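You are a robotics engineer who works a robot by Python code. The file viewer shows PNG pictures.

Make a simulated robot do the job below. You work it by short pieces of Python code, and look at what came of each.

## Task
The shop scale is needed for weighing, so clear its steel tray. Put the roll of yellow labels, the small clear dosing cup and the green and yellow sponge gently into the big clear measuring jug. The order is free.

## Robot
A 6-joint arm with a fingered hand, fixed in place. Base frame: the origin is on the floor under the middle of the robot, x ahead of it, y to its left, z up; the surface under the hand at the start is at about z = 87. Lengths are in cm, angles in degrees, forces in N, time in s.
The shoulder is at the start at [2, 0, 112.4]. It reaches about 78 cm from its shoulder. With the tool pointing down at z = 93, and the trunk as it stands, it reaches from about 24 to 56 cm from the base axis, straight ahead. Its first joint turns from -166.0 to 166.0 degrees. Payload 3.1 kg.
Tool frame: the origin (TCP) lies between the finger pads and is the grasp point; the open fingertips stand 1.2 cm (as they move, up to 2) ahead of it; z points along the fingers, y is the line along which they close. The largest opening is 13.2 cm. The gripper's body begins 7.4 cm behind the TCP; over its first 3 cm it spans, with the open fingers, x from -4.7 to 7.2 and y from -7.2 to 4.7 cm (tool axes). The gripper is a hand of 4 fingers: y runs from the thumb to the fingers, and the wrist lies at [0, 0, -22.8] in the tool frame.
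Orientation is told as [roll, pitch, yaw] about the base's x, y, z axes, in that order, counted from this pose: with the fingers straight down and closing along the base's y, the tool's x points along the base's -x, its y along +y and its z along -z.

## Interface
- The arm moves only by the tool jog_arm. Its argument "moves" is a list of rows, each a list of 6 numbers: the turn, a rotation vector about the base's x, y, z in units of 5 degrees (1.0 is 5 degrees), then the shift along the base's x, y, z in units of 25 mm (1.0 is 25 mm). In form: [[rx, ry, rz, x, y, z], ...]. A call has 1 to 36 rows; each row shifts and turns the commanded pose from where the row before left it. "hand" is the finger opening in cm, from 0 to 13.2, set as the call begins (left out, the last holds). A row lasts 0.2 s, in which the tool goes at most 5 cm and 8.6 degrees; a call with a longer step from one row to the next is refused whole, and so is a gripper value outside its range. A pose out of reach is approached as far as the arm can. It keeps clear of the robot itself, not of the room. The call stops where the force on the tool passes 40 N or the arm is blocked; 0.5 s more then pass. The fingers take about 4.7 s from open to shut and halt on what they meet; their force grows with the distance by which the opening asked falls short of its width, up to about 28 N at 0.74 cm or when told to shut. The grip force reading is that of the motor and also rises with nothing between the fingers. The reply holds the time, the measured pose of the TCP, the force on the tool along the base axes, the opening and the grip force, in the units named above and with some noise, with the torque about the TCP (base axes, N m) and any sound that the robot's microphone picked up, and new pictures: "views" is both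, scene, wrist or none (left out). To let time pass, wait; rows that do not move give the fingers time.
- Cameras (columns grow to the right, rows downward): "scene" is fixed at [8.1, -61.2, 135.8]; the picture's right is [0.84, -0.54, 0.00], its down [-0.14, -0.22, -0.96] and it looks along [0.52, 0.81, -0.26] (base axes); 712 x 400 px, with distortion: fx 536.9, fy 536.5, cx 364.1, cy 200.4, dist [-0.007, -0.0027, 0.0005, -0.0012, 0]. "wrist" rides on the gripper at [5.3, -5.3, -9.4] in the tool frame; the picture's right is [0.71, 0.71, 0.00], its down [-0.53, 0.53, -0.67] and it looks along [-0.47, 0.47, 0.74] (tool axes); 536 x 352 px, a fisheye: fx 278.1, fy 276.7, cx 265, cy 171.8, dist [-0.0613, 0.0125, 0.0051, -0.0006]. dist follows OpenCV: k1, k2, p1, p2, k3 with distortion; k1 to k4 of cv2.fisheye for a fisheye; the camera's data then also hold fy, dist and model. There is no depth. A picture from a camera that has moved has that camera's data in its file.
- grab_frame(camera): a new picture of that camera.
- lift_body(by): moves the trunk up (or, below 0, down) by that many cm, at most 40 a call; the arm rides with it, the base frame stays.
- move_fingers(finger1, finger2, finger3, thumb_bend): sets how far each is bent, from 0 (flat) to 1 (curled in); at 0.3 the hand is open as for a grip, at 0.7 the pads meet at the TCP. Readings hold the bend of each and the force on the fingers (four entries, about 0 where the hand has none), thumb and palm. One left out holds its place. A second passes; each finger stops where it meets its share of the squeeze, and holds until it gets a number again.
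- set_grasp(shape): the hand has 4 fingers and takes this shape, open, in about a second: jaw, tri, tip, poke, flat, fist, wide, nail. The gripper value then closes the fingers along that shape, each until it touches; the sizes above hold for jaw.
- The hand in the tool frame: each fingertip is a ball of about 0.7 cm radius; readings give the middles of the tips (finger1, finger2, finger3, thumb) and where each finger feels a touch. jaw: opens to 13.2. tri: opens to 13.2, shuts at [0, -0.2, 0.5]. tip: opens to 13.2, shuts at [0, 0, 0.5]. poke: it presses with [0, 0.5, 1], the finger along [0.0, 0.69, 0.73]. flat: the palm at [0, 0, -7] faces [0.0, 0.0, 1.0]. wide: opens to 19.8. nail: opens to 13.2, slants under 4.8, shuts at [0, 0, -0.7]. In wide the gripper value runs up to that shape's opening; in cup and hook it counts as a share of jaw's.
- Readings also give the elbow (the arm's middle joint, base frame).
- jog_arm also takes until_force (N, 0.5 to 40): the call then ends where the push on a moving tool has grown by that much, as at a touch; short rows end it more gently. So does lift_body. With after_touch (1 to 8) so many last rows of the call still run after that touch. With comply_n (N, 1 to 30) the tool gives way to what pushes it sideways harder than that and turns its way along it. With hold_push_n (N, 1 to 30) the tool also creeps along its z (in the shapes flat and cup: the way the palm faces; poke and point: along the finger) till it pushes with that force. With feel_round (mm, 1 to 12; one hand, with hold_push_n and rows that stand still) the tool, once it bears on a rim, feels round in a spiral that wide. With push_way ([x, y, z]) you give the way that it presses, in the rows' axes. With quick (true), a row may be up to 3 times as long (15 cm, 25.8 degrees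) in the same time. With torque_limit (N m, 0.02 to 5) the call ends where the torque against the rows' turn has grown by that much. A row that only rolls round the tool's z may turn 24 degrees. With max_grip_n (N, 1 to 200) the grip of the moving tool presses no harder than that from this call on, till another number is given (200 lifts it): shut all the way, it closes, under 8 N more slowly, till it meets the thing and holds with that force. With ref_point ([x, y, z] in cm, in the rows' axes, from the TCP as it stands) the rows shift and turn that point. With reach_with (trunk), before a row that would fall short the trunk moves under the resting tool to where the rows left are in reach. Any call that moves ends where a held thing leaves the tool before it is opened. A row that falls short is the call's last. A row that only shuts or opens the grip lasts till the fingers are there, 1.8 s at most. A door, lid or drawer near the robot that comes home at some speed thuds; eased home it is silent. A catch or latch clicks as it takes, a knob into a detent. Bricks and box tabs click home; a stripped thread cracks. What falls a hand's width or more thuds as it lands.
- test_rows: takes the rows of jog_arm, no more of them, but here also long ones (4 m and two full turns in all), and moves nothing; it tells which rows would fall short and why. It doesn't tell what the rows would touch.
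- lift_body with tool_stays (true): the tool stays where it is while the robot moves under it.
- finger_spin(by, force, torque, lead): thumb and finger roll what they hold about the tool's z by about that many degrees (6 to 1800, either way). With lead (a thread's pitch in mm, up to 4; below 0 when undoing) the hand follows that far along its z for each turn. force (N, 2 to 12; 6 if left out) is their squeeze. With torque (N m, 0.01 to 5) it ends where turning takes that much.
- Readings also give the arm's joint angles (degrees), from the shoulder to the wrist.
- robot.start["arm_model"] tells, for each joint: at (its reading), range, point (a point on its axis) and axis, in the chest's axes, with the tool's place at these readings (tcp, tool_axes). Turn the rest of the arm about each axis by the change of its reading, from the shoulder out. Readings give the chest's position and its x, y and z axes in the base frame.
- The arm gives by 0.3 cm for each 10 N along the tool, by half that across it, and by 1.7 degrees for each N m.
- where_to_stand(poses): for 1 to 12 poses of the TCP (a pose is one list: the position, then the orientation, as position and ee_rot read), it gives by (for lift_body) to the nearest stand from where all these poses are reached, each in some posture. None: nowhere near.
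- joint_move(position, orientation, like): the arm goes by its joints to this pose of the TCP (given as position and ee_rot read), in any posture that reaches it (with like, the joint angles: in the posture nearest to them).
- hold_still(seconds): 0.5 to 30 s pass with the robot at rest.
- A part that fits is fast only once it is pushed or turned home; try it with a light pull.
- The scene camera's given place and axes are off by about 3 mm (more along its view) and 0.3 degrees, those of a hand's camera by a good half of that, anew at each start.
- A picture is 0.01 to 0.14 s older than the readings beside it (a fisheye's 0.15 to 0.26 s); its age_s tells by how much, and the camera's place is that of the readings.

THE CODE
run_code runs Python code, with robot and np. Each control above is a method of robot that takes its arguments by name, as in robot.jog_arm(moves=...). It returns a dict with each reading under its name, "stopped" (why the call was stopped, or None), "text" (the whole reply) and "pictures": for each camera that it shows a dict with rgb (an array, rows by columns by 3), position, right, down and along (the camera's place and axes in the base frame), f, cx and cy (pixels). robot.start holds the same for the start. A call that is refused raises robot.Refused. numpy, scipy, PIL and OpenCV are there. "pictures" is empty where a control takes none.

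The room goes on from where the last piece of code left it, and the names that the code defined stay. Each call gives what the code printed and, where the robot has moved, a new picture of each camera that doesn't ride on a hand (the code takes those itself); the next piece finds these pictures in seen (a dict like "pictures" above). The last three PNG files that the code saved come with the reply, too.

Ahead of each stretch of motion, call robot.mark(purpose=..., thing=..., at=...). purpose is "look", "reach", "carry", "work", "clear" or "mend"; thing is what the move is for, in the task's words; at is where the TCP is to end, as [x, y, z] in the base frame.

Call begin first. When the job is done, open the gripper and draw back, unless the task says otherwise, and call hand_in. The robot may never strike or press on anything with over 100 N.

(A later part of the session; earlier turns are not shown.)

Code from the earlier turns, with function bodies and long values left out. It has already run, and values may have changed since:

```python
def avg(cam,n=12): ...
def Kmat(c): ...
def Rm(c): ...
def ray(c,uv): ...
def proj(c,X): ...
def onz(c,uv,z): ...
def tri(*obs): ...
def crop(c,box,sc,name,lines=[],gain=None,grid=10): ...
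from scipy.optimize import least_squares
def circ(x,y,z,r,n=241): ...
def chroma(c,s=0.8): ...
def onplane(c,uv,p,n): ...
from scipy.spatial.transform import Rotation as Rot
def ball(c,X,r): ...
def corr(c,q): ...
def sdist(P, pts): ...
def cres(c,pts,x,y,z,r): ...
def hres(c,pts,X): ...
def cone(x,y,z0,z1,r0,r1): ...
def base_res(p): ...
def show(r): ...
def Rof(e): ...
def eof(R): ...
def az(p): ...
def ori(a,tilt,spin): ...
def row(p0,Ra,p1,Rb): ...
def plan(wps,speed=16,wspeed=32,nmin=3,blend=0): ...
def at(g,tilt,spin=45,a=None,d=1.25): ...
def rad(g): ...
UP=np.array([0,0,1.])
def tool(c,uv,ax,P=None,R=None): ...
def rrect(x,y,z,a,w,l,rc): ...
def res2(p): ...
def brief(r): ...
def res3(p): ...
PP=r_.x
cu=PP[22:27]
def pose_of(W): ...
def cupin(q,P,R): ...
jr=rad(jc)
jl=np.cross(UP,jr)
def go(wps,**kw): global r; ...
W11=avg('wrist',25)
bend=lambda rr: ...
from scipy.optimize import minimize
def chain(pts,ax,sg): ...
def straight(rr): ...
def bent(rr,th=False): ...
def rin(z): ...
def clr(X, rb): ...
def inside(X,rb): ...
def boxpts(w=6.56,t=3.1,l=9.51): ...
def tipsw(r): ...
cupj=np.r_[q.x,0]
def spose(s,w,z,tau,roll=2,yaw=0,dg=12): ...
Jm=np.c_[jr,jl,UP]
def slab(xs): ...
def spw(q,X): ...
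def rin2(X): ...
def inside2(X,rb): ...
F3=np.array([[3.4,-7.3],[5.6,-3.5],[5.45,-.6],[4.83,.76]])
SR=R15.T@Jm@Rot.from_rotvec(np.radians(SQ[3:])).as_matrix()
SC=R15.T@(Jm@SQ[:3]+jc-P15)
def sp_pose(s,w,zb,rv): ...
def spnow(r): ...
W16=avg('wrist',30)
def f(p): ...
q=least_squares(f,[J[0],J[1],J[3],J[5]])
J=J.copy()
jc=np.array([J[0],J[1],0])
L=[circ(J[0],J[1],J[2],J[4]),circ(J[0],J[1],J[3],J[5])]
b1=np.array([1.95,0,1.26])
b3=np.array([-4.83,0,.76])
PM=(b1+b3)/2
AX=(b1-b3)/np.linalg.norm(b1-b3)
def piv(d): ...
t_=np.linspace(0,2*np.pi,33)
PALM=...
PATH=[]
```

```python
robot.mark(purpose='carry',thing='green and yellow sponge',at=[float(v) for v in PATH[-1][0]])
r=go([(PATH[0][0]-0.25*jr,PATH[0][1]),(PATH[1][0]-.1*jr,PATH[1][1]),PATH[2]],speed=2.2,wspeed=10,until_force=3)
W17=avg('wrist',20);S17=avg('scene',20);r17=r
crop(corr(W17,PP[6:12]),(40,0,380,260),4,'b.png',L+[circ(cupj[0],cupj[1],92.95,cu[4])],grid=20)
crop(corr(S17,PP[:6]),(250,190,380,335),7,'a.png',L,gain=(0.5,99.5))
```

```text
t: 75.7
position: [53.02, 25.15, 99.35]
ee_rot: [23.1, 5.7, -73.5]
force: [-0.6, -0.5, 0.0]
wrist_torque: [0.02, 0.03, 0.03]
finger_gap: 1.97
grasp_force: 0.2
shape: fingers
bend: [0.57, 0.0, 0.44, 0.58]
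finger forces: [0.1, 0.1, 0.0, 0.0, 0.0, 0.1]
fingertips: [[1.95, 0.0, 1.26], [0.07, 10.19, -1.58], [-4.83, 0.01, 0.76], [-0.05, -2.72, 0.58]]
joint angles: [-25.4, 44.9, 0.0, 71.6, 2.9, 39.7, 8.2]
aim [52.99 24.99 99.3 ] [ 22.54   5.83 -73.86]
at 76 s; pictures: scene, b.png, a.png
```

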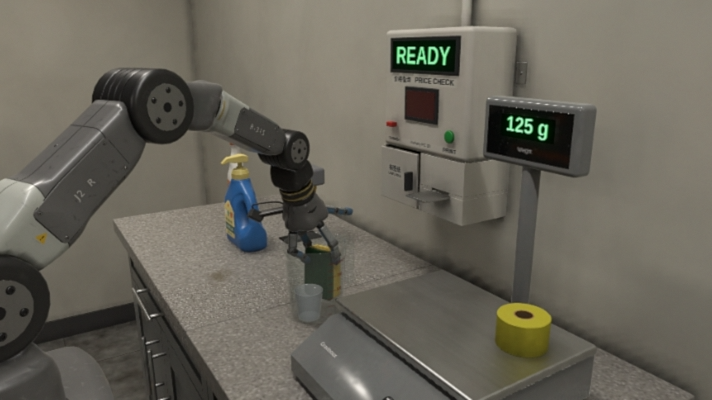

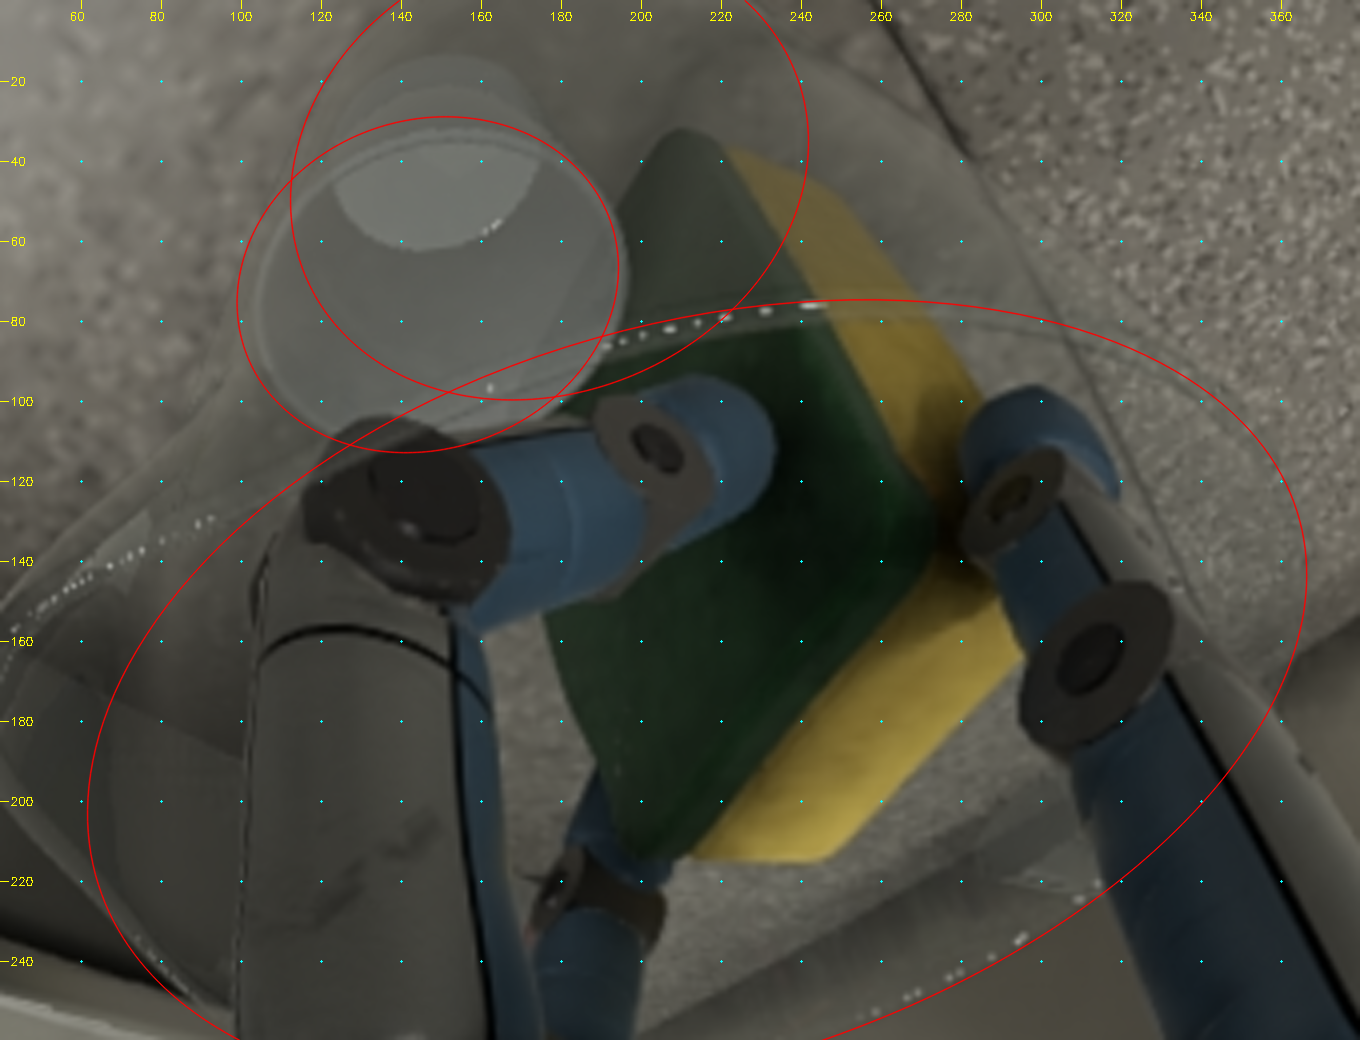

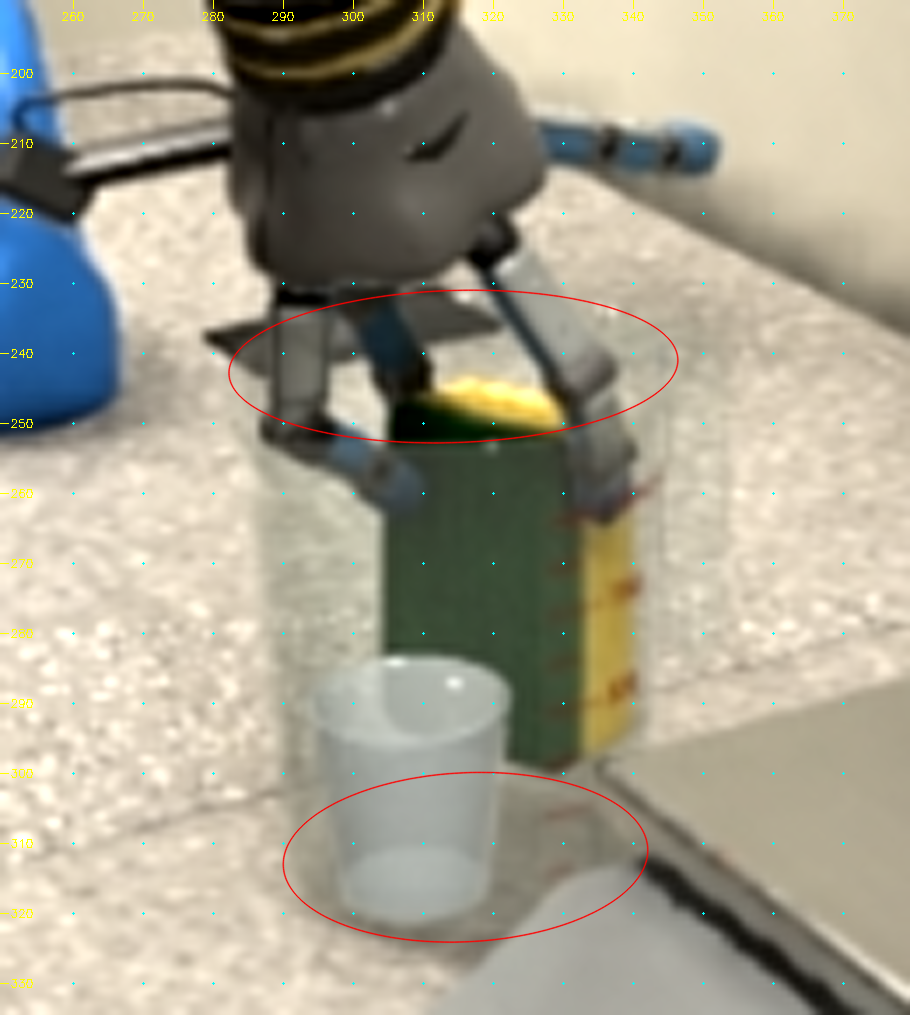

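```python
r=go([(PATH[3][0]+.1*jr,PATH[3][1]),(PATH[4][0]+.1*jr,PATH[4][1])],speed=2.0,wspeed=10,until_force=2.5)
W18=avg('wrist',20);S18=avg('scene',20);r18=r
crop(corr(W18,PP[6:12]),(40,0,420,280),3,'b.png',L+[circ(cupj[0],cupj[1],92.95,cu[4])],grid=20)
crop(corr(S18,PP[:6]),(250,190,380,335),7,'a.png',L,gain=(0.5,99.5))
```

```text
t: 78.1
position: [52.87, 25.04, 96.73]
ee_rot: [13.1, 2.6, -74.5]
force: [0.8, -0.3, 0.1]
wrist_torque: [0.01, -0.01, -0.01]
finger_gap: 1.94
grasp_force: 0.0
shape: fingers
bend: [0.57, 0.0, 0.44, 0.58]
finger forces: [0.1, 0.0, 0.0, 0.0, 0.0, 0.0]
fingertips: [[1.95, 0.0, 1.26], [0.07, 10.19, -1.58], [-4.83, 0.01, 0.76], [0.0, -2.71, 0.52]]
joint angles: [-26.2, 56.1, 0.0, 53.5, 0.1, 57.0, 11.0]
aim [52.91 25.27 96.57] [ 13.15   2.64 -74.69]
at 78 s; pictures: scene, b.png, a.png
```

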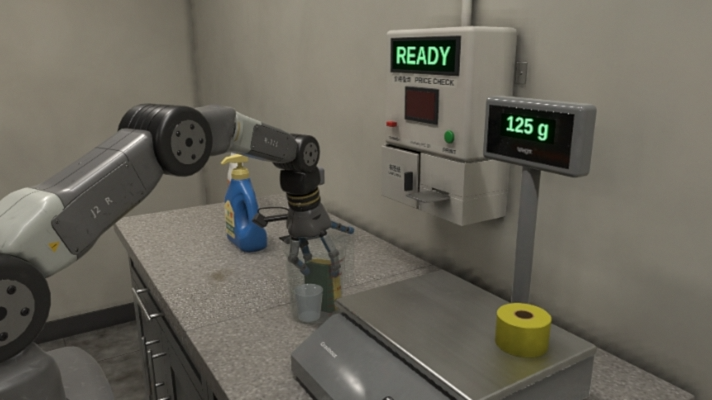

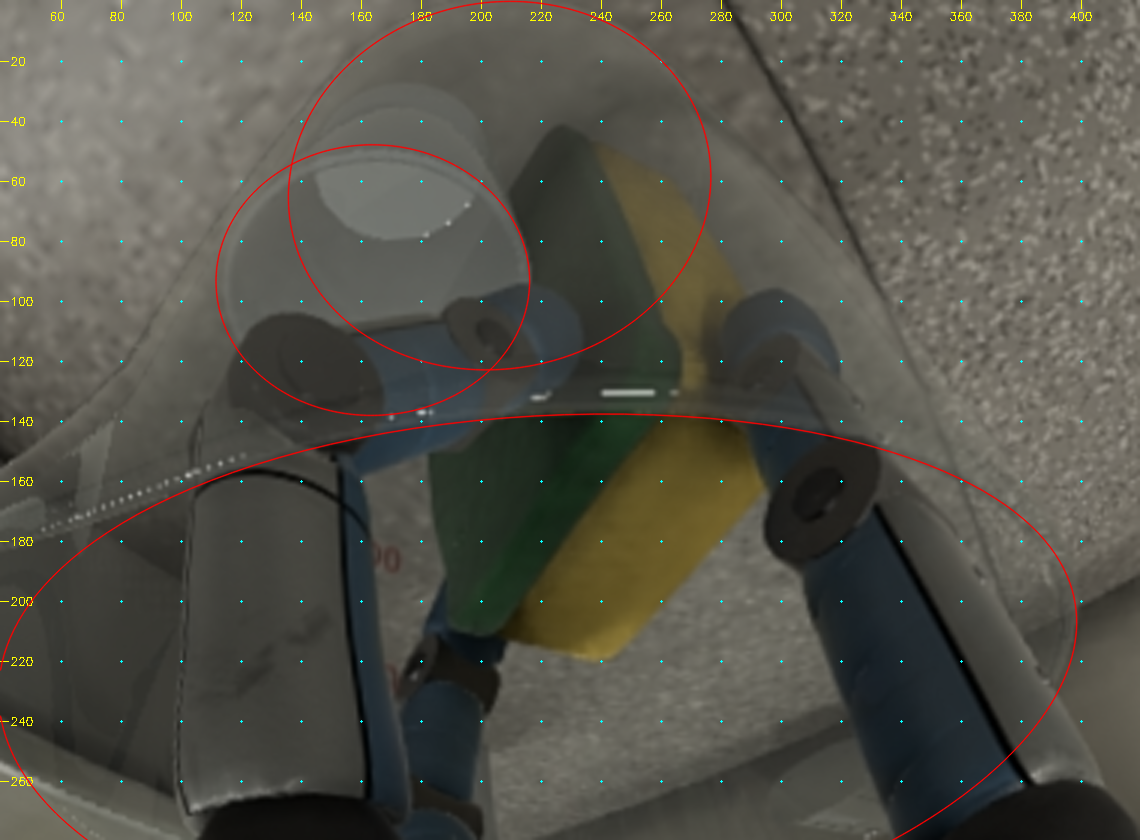

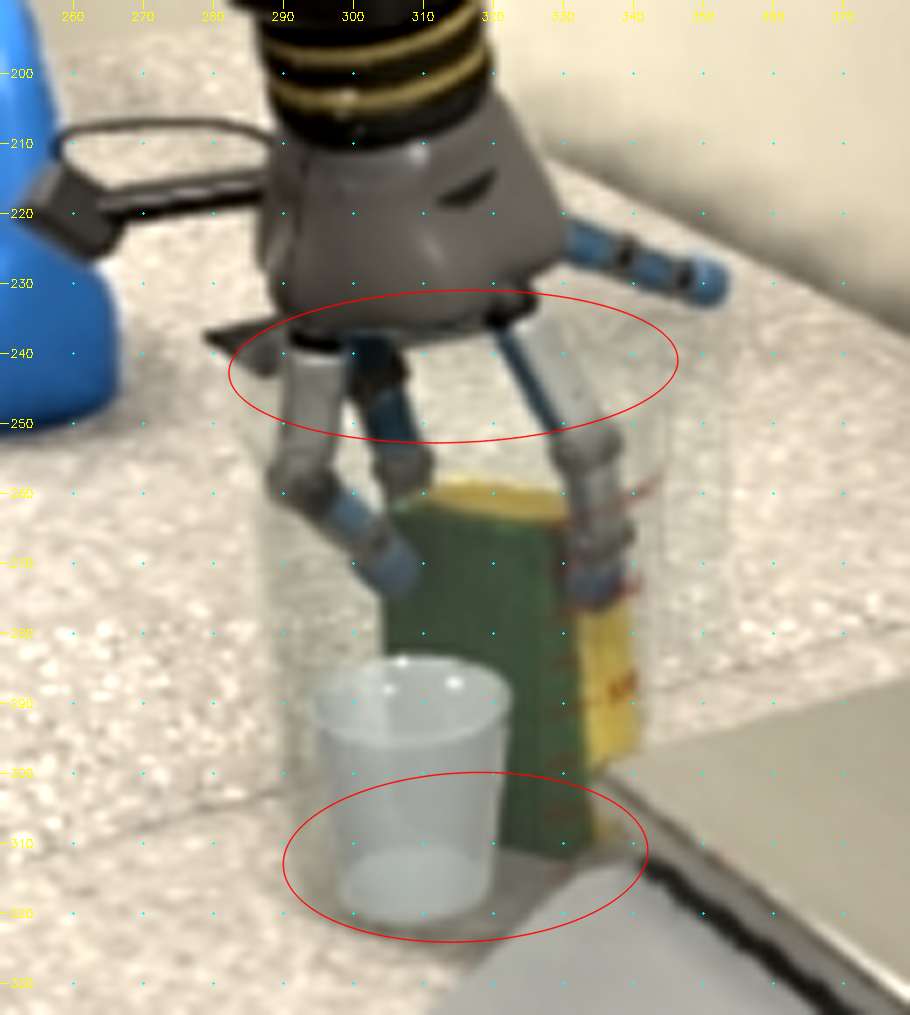

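```python
def clear_now(P,R,r3):
    P=Jm.T@(P-jc);R=Jm.T@R;F=lambda X:X@R.T+P
    return np.array([inside2(F(chain(straight(1.8),0,1)),.68).min(),inside2(F(chain(bent(r3),0,-1)),.7).min(),inside2(F(chain(bent(2.75,True),1,-1)),.72).min(),inside2(F(PALM),0).min(),clr(F(chain(straight(10.2),1,1)),.7).min()])
Pn=np.array(r['position']);Rn=Rof(r['ee_rot'])
Sc=corr(S18,PP[:6]);print('foot',Jm.T@(onplane(Sc,(331,312.5),jc+0.35*jr,jr)-jc),'top',Jm.T@(onplane(Sc,(320,263),jc+0.2*jr,jr)-jc))
Pt=Pn+0.2*jl-0.4*UP
print(clear_now(Pn,Rn,6.25),clear_now(Pt,Rn,6.25))
assert clear_now(Pt,Rn,6.25).min()>-0.05
r=go([(Pt,Rn)],speed=1.5,nmin=2,until_force=2.5,max_grip_n=6)
robot.mark(purpose='clear',thing='green and yellow sponge',at=[52.0,24.6,106.0])
r=robot.move_fingers(finger3=0.36);brief(r)
W18=avg('wrist',12);S18=avg('scene',20);r18=r
crop(corr(W18,PP[6:12]),(40,0,420,280),3,'b.png',L+[circ(cupj[0],cupj[1],92.95,cu[4])],grid=20)
crop(corr(S18,PP[:6]),(250,190,380,335),7,'a.png',L,gain=(0.5,99.5))
```

```text
foot [ 0.35 -3.29 87.76] top [ 0.2  -1.04 97.43]
[ 0.66 -0.42  0.49  1.36  0.91] [ 0.45 -0.25  0.36  0.98  0.53]
Traceback (most recent call last):
  File "code53", line 9, in <module>
    assert clear_now(Pt,Rn,6.25).min()>-0.05
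           ^^^^^^^^^^^^^^^^^^^^^^^^^^^^^^^^^
AssertionError
at 78 s; pictures: none, as the robot has not moved
```

```python
Pt=Pn+0.42*jl-0.3*UP
print(clear_now(Pt,Rn,6.1))
r=go([(Pt,Rn)],speed=1.5,nmin=2,until_force=2.5,max_grip_n=6)
robot.mark(purpose='clear',thing='green and yellow sponge',at=[52.0,24.6,106.0])
r=robot.move_fingers(finger3=0.37);brief(r)
print(clear_now(np.array(r['position']),Rof(r['ee_rot']),6.1))
W18=avg('wrist',12);S18=avg('scene',20);r18=r
crop(corr(W18,PP[6:12]),(40,0,420,280),3,'b.png',L+[circ(cupj[0],cupj[1],92.95,cu[4])],grid=20)
crop(corr(S18,PP[:6]),(250,190,380,335),7,'a.png',L,gain=(0.5,99.5))
```

```text
[0.24 0.04 0.25 0.92 0.63]
t: 79.3
position: [52.77, 25.56, 96.28]
ee_rot: [13.1, 2.6, -74.5]
force: [1.1, -0.1, 0.3]
wrist_torque: [0.0, 0.01, -0.01]
finger_gap: 1.98
grasp_force: 0.6
shape: fingers
bend: [0.57, 0.0, 0.44, 0.58]
finger forces: [0.3, 0.0, 0.0, 0.0, 0.0, 0.0]
fingertips: [[1.95, 0.0, 1.26], [0.07, 10.19, -1.58], [-4.75, -0.03, 0.77], [0.0, -2.71, 0.52]]
touch: [[3.91, 0.06, -5.08], -, -, -]
joint angles: [-26.7, 56.4, 0.0, 53.6, -0.1, 56.6, 11.5]
aim [52.69 25.42 96.43] [ 13.1   2.6 -74.5]
t: 80.6
position: [52.75, 25.6, 96.25]
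ee_rot: [13.1, 2.7, -74.4]
force: [-0.8, 0.7, -0.2]
mean force: [0.31, 0.25, 0.79]
wrist_torque: [0.1, 0.03, -0.03]
finger_gap: 1.8
grasp_force: 1.8
shape: fingers
bend: [0.58, 0.0, 0.38, 0.58]
finger forces: [1.7, 0.0, 2.1, 0.0, 0.0, 0.1]
fingertips: [[1.81, 0.02, 1.24], [0.07, 10.19, -1.58], [-5.89, 0.03, 0.54], [0.0, -2.71, 0.52]]
touch: [[3.79, 0.09, -5.08], -, [-6.95, 0.06, -1.22], -]
joint angles: [-26.7, 56.4, 0.0, 53.6, 0.1, 56.6, 11.4]
[0.07 0.14 0.26 0.81 0.53]
at 81 s; pictures: scene, b.png, a.png
```

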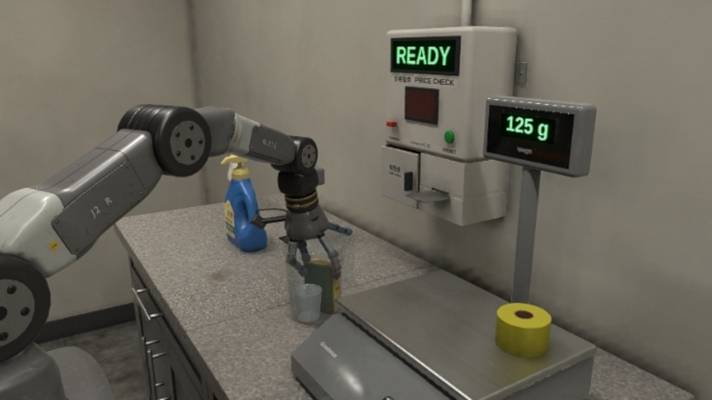

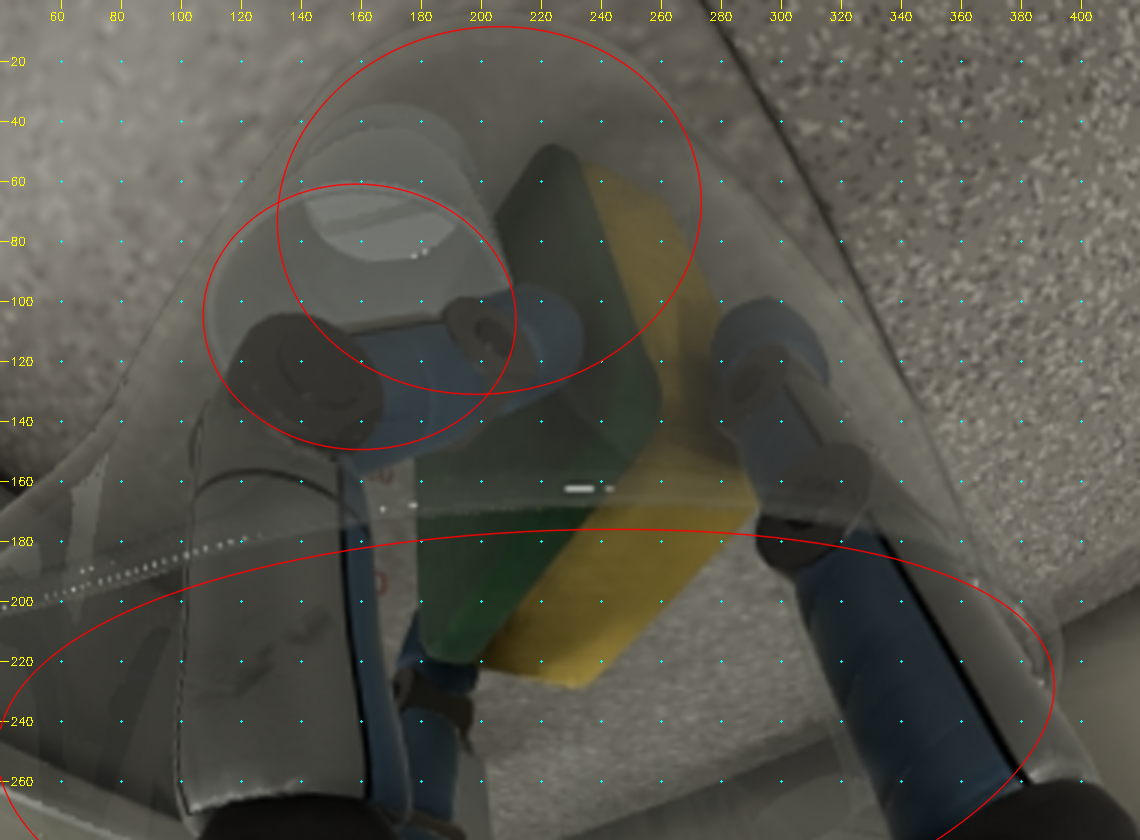

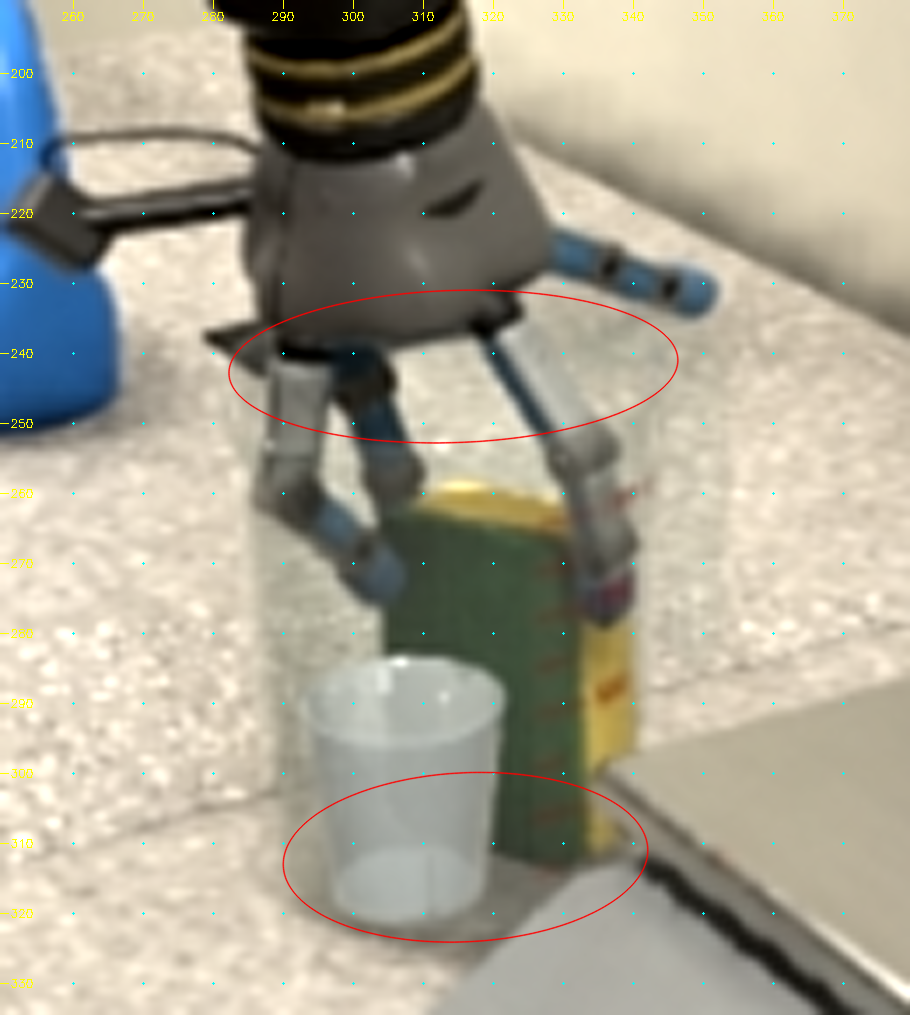

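```python
Pn=np.array(r['position']);Rn=Rof(r['ee_rot'])
jc2=jc+0.15*jl-0.12*jr
pts={'f1rim':[3.79,.09,-5.08],'f3dip':[-6.95,.06,-1.22],'f3pip':[-7.0,0,-3.9],'f1tip':[1.81,0,1.24],'f3tip':[-5.89,0,.54],'thk':[0,-5.8,-3.15]}
for k,v in pts.items():
    X=Jm.T@(Pn+Rn@v-jc2);print(k,X,np.hypot(X[0],X[1]),rin(X[2]))
F3b=np.array([[3.4,-7.3],[6.25,-3.9],[6.3,-1.1],[5.95,.54]])
def cl(P,R):
    P=Jm.T@(P-jc2);R=Jm.T@R;F=lambda X:X@R.T+P
    return np.array([inside2(F(chain(straight(1.8),0,1)),.8).min(),inside2(F(chain(F3b,0,-1)),.8).min(),inside2(F(chain(bent(2.75,True),1,-1)),.75).min(),inside2(F(PALM),0).min(),clr(F(chain(straight(10.2),1,1)),.7).min()])
print(cl(Pn,Rn))
piv0=Pn+Rn@[-2,0,.9]
def mv(x,dz):
    Q=Rot.from_rotvec(Jm@np.radians(x[2:5])).as_matrix();return piv0+Q@(Pn-piv0)+Jm@[x[0],x[1],dz],Q@Rn
OUT=[]
for dz in (0,0.5,1.5,3,5,7):
    o=minimize(lambda x:-x[5]+.003*(x[2:5]**2).sum()+(.5 if dz<2 else .02)*(x[:2]**2).sum(),np.zeros(6),constraints={'type':'ineq','fun':lambda x:cl(*mv(x,dz))-x[5]},method='SLSQP')
    OUT.append(mv(o.x,dz));print(dz,o.x,cl(*OUT[-1]))
```

```text
f1rim [  1.63   5.4  101.39] 5.637689503579695 5.69646896404557
f3dip [ 0.78 -5.15 97.12] 5.211427106063767 5.4198611095473685
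f3pip [ 0.09 -5.22 99.71] 5.21751413880811 5.587806703795516
f1tip [ 2.69  3.52 95.13] 4.426077678706932 5.290616869919133
f3tip [ 1.3  -4.08 95.45] 4.282752686846534 5.311245802122046
thk [-4.18  2.66 98.  ] 4.955013931056379 5.476787118946811
[0.05 0.03 0.42 0.97 0.58]
0 [-0.26  0.07  0.58 -0.79 -0.25  0.14] [0.14 0.14 0.14 0.72 0.49]
0.5 [-0.27  0.08  0.57 -0.69 -0.25  0.17] [0.17 0.17 0.17 1.1  0.96]
1.5 [-0.26  0.06 -0.14 -0.67 -0.17  0.24] [0.24 0.24 0.24 1.96 1.81]
3 [-0.54  0.21  0.97  1.55  1.88  0.42] [0.42 0.42 0.42 3.71 2.96]
5 [-1.26  0.21 -1.14  0.87  0.35  0.73] [0.73 0.73 0.73 5.41 4.41]
7 [-1.74  0.09 -4.38  0.81  0.01  1.22] [1.22 1.22 1.75 7.22 5.95]
at 81 s; pictures: none, as the robot has not moved
```

```python
r=robot.move_fingers(finger3=0.385);brief(r)
W19=avg('wrist',8);S19=avg('scene',15)
if r['finger forces'][0]+r['finger forces'][2]<1.3:
    r=go([mv(np.array([-.25,.05,0,-.5,0]),1.2)],speed=2.0,nmin=3)
    W19=avg('wrist',8);S19=avg('scene',15)
crop(corr(W19,PP[6:12]),(40,0,420,280),3,'b.png',L+[circ(cupj[0],cupj[1],92.95,cu[4])],grid=20)
crop(corr(S19,PP[:6]),(250,190,380,335),7,'a.png',L,gain=(0.5,99.5))
```

```text
t: 81.5
position: [52.76, 25.59, 96.25]
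ee_rot: [13.1, 2.7, -74.4]
force: [0.4, -0.4, 0.0]
mean force: [0.06, 0.63, 0.01]
wrist_torque: [0.11, 0.03, 0.0]
finger_gap: 1.8
grasp_force: 1.7
shape: fingers
bend: [0.58, 0.0, 0.39, 0.58]
finger forces: [1.6, 0.1, 1.8, 0.1, 0.0, 0.0]
fingertips: [[1.81, 0.02, 1.24], [0.07, 10.19, -1.58], [-5.89, 0.03, 0.54], [0.0, -2.71, 0.52]]
touch: [[3.83, 0.08, -5.07], -, [-6.99, 0.08, -1.19], -]
joint angles: [-26.6, 56.4, 0.0, 53.6, 0.2, 56.5, 11.4]
at 82 s; pictures: scene, b.png, a.png
```

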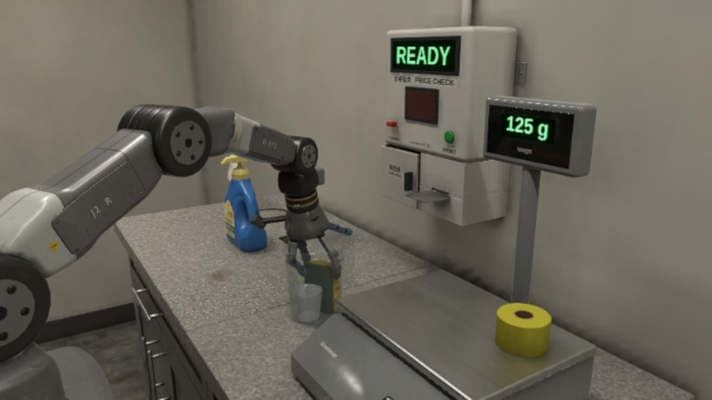

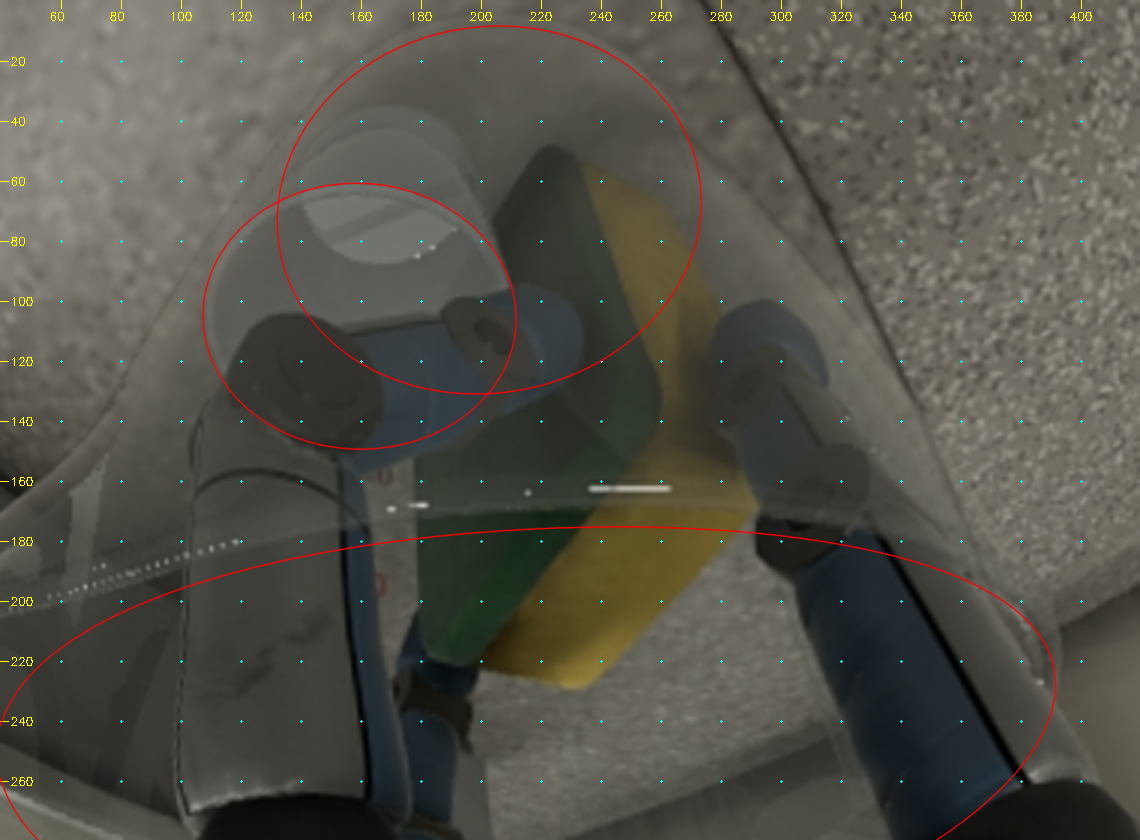

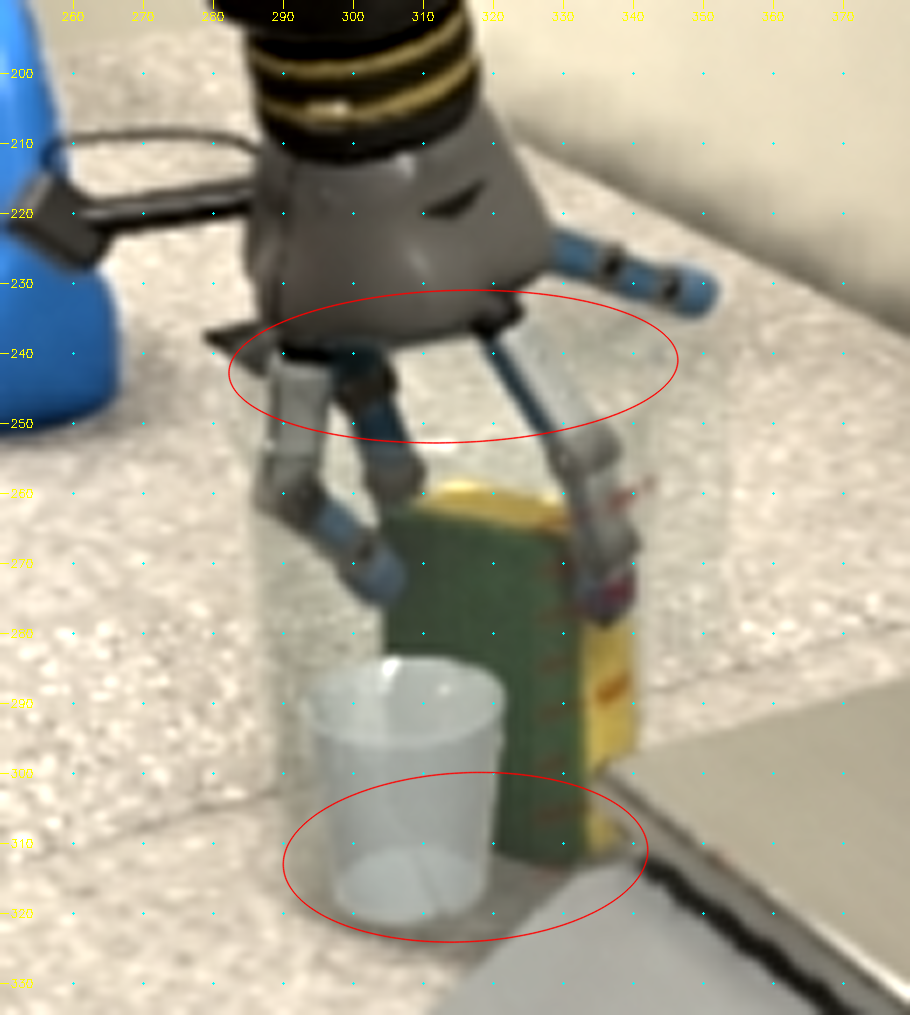

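```python
Pn=np.array(r['position']);Rn=Rof(r['ee_rot'])
piv0=jc2+0.8*jr+99.25*UP
r=go([mv(np.array([-.1,0,2.5,0,0]),0.1),mv(np.array([-.25,0,2.5,0,0]),1.0)],speed=1.5,wspeed=5,nmin=4)
W19=avg('wrist',8);S19=avg('scene',15)
crop(corr(W19,PP[6:12]),(40,0,420,280),3,'b.png',L+[circ(cupj[0],cupj[1],92.95,cu[4])],grid=20)
crop(corr(S19,PP[:6]),(250,190,380,335),7,'a.png',L,gain=(0.5,99.5))
```

```text
t: 82.8
position: [52.55, 25.66, 96.63]
ee_rot: [12.5, 4.7, -75.0]
force: [0.0, 0.2, -0.6]
wrist_torque: [0.04, -0.03, 0.03]
finger_gap: 1.64
grasp_force: 0.1
shape: fingers
bend: [0.59, 0.0, 0.37, 0.58]
finger forces: [0.0, 0.1, 0.5, 0.0, 0.1, 0.0]
fingertips: [[1.63, 0.0, 1.27], [0.07, 10.19, -1.58], [-6.11, -0.03, 0.3], [0.0, -2.71, 0.52]]
touch: [-, -, [-7.27, 0.14, -1.29], -]
joint angles: [-25.8, 55.9, 0.0, 53.9, 2.8, 56.9, 10.1]
stopped in row 5: the held thing left the tool; the commanded pose is now the measured one
aim [52.48 25.6  97.33] [ 12.7    5.17 -74.43]
at 83 s; pictures: scene, b.png, a.png
```

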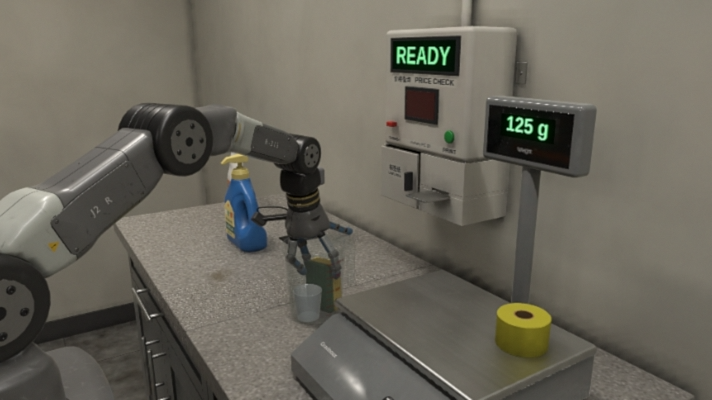

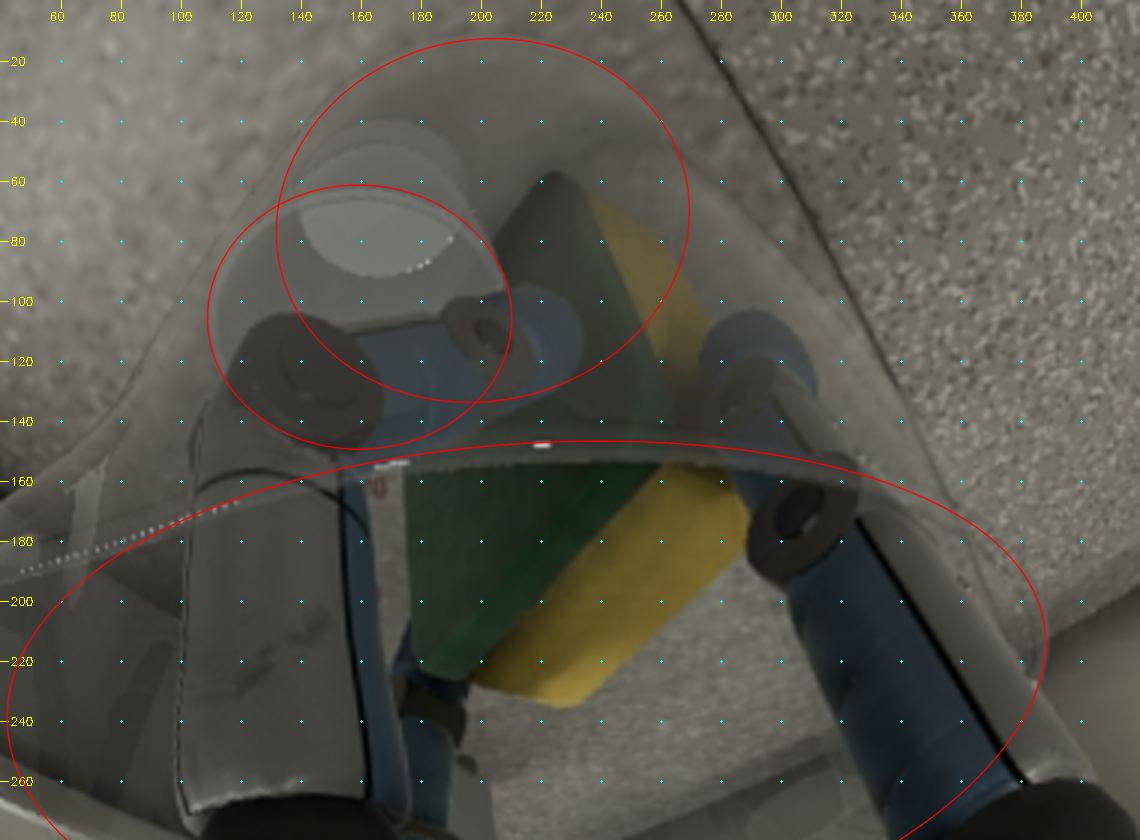

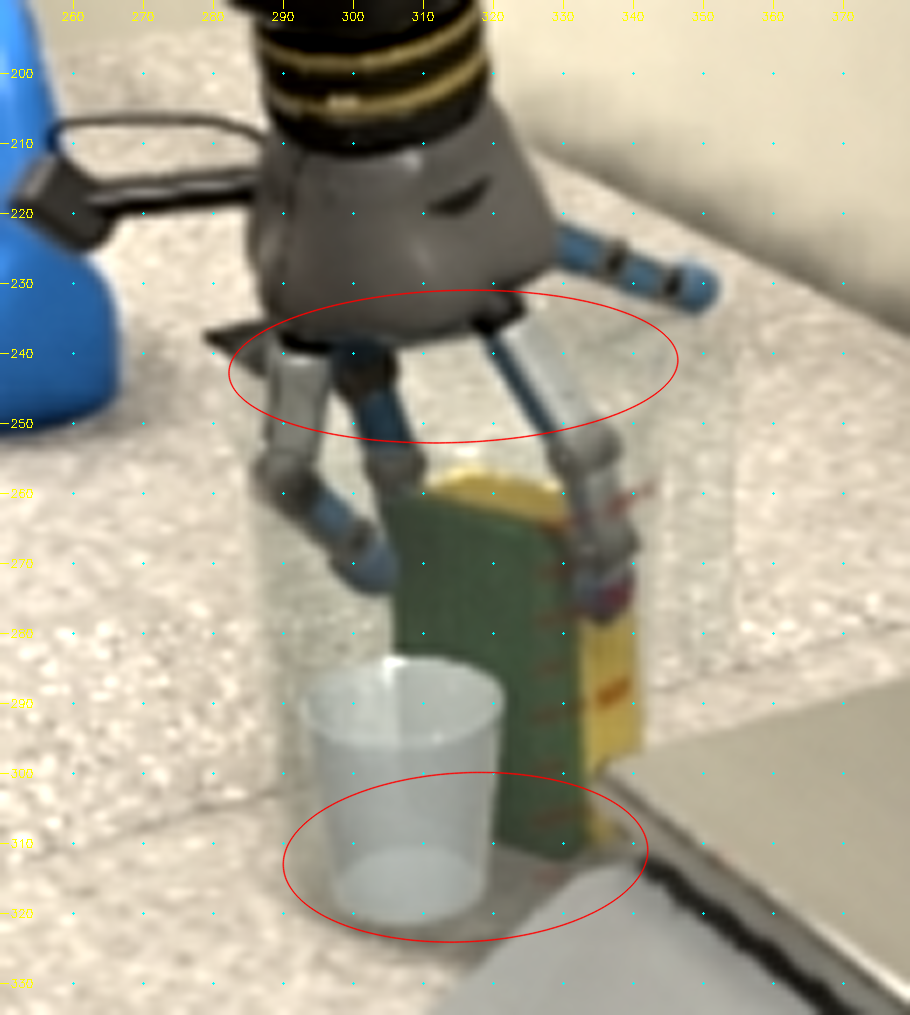

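```python
Pn=np.array(r['position']);Rn=Rof(r['ee_rot'])
jc2=jc+0.0*jl-0.1*jr
F3b=np.array([[3.4,-7.3],[6.25,-3.9],[6.7,-1.1],[6.65,.5]])
piv0=jc2+0.8*jr+100.2*UP
print(cl(Pn,Rn),cl(*mv(np.array([0,0.05,4,0,0]),0.0)))
r=go([mv(np.array([0,0.05,4,0,0]),0.0)],speed=1.5,wspeed=8,nmin=2)
r=robot.move_fingers(finger3=0.335);brief(r)
W19=avg('wrist',8);S19=avg('scene',15)
crop(corr(W19,PP[6:12]),(40,0,420,280),3,'b.png',L+[circ(cupj[0],cupj[1],92.95,cu[4])],grid=20)
crop(corr(S19,PP[:6]),(250,190,380,335),7,'a.png',L,gain=(0.5,99.5))
```

```text
[-0.09 -0.07  0.16  1.14  0.79] [-0.39  0.22  0.07  1.38  0.83]
t: 83.9
position: [52.49, 25.93, 96.85]
ee_rot: [11.9, 8.9, -75.2]
force: [0.9, 0.5, 0.9]
wrist_torque: [0.0, 0.01, 0.0]
finger_gap: 1.63
grasp_force: 0.4
shape: fingers
bend: [0.6, 0.0, 0.37, 0.58]
finger forces: [0.2, 0.0, 0.0, 0.1, 0.0, 0.0]
fingertips: [[1.53, -0.02, 1.17], [0.07, 10.19, -1.58], [-6.15, 0.01, 0.27], [0.0, -2.71, 0.52]]
joint angles: [-24.4, 55.9, 0.0, 53.8, 7.9, 57.2, 7.0]
aim [52.43 25.93 96.78] [ 11.81   8.64 -75.08]
t: 84.8
position: [52.5, 25.93, 96.85]
ee_rot: [11.9, 8.9, -75.2]
force: [0.9, -0.2, 0.4]
mean force: [0.09, -0.26, -0.1]
wrist_torque: [-0.03, 0.02, 0.02]
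finger_gap: 1.64
grasp_force: 0.0
shape: fingers
bend: [0.6, 0.0, 0.37, 0.58]
finger forces: [0.3, 0.1, 0.1, 0.0, 0.1, 0.0]
fingertips: [[1.53, -0.02, 1.17], [0.07, 10.19, -1.58], [-6.17, -0.05, 0.48], [0.0, -2.71, 0.52]]
joint angles: [-24.5, 55.9, 0.0, 53.8, 7.9, 57.2, 7.0]
at 85 s; pictures: scene, b.png, a.png
```

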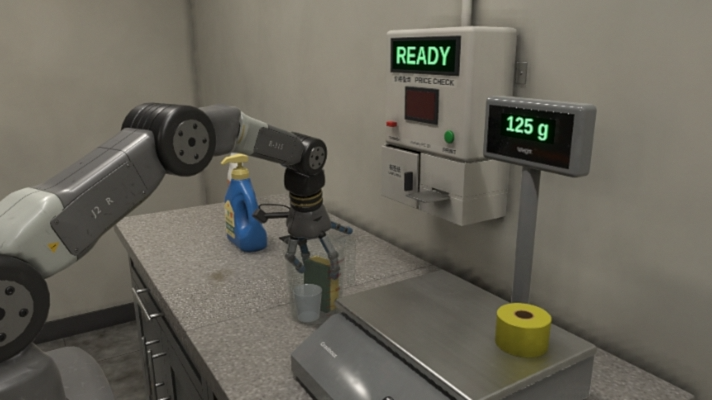

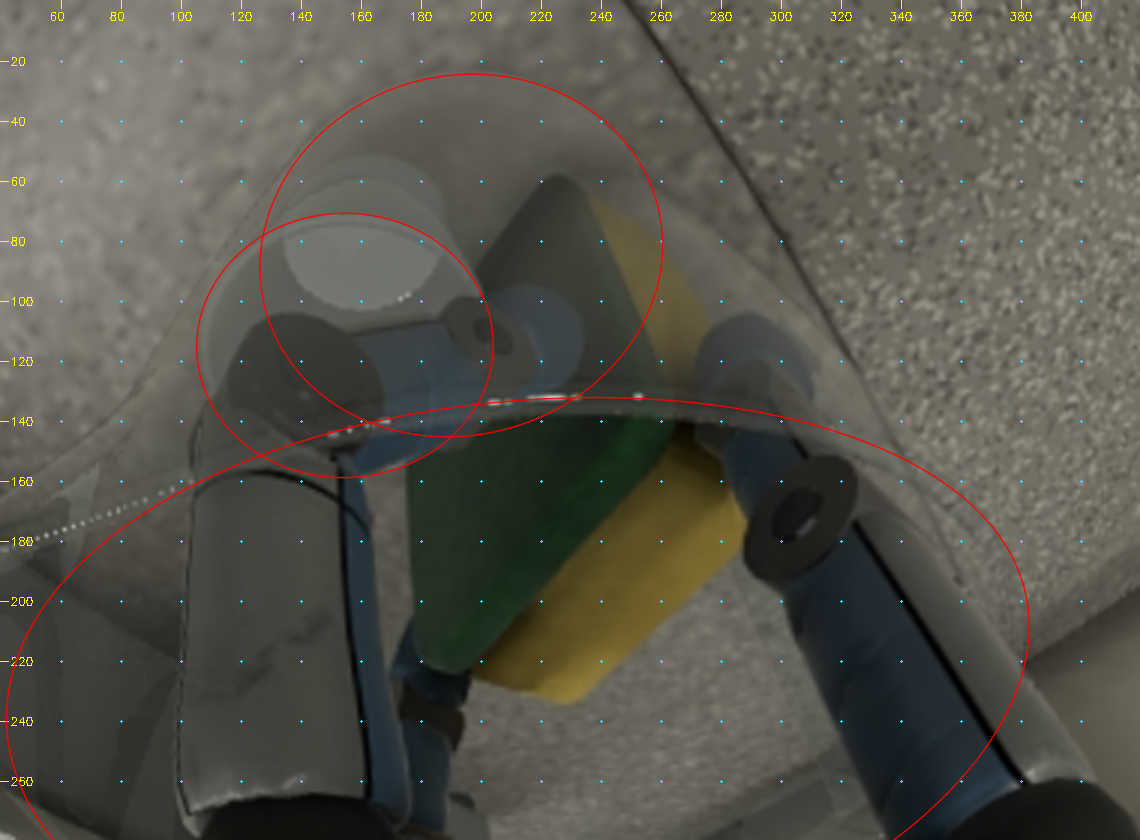

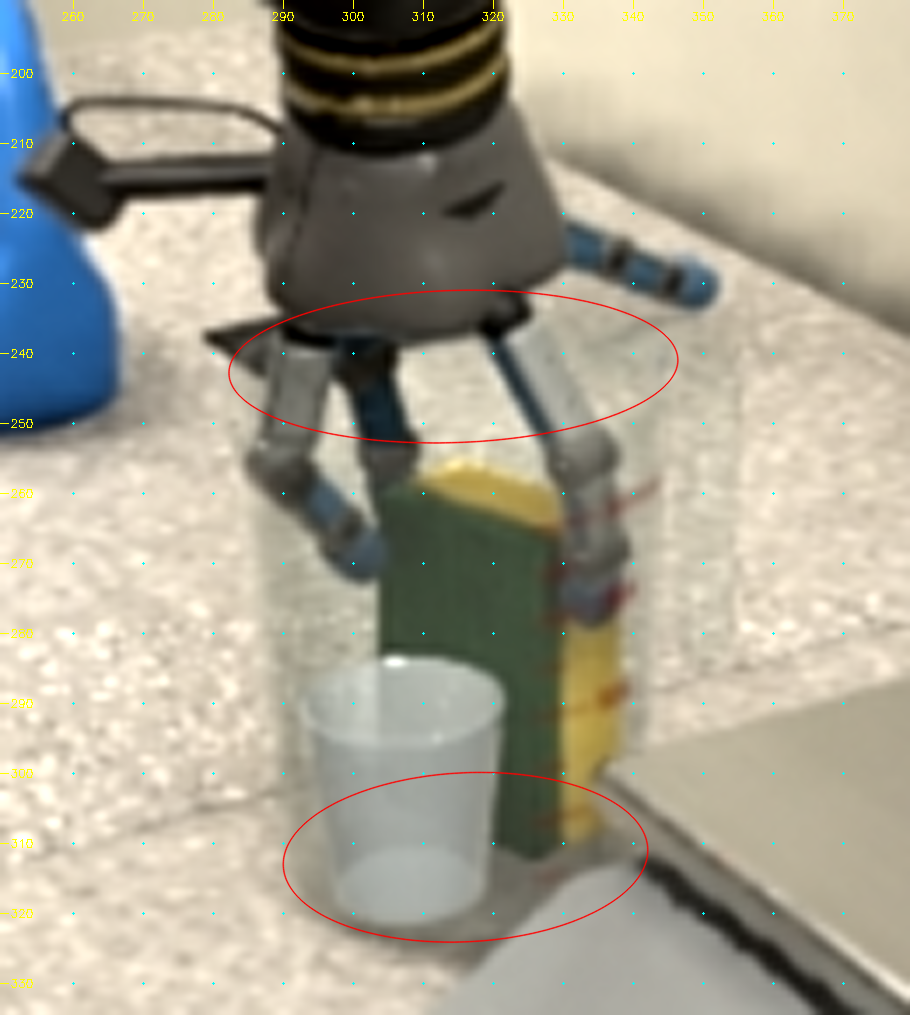

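```python
r=go([(np.array(r['position'])-0.12*jl-0.1*jr,Rof(r['ee_rot']))],speed=1.5,nmin=1,pad=4,max_grip_n=8)
W19=avg('wrist',8);S19=avg('scene',15)
crop(corr(W19,PP[6:12]),(40,0,420,280),3,'b.png',L+[circ(cupj[0],cupj[1],92.95,cu[4])],grid=20)
crop(corr(S19,PP[:6]),(250,190,380,335),7,'a.png',L,gain=(0.5,99.5))
```

```text
t: 86.3
position: [52.42, 25.74, 96.82]
ee_rot: [11.9, 8.9, -75.2]
force: [-0.4, 0.0, 0.3]
mean force: [-0.04, -0.12, 0.18]
wrist_torque: [-0.02, 0.02, -0.03]
finger_gap: 1.64
grasp_force: 0.0
shape: fingers
bend: [0.6, 0.0, 0.34, 0.58]
finger forces: [0.0, 0.0, 0.1, 0.1, 0.0, 0.0]
fingertips: [[1.53, -0.02, 1.17], [0.07, 10.19, -1.58], [-6.46, -0.02, 0.55], [0.0, -2.71, 0.52]]
joint angles: [-24.3, 55.5, 0.0, 54.5, 8.0, 56.8, 6.8]
aim [52.46 25.78 96.85] [ 11.9   8.9 -75.2]
at 86 s; pictures: scene, b.png, a.png
```

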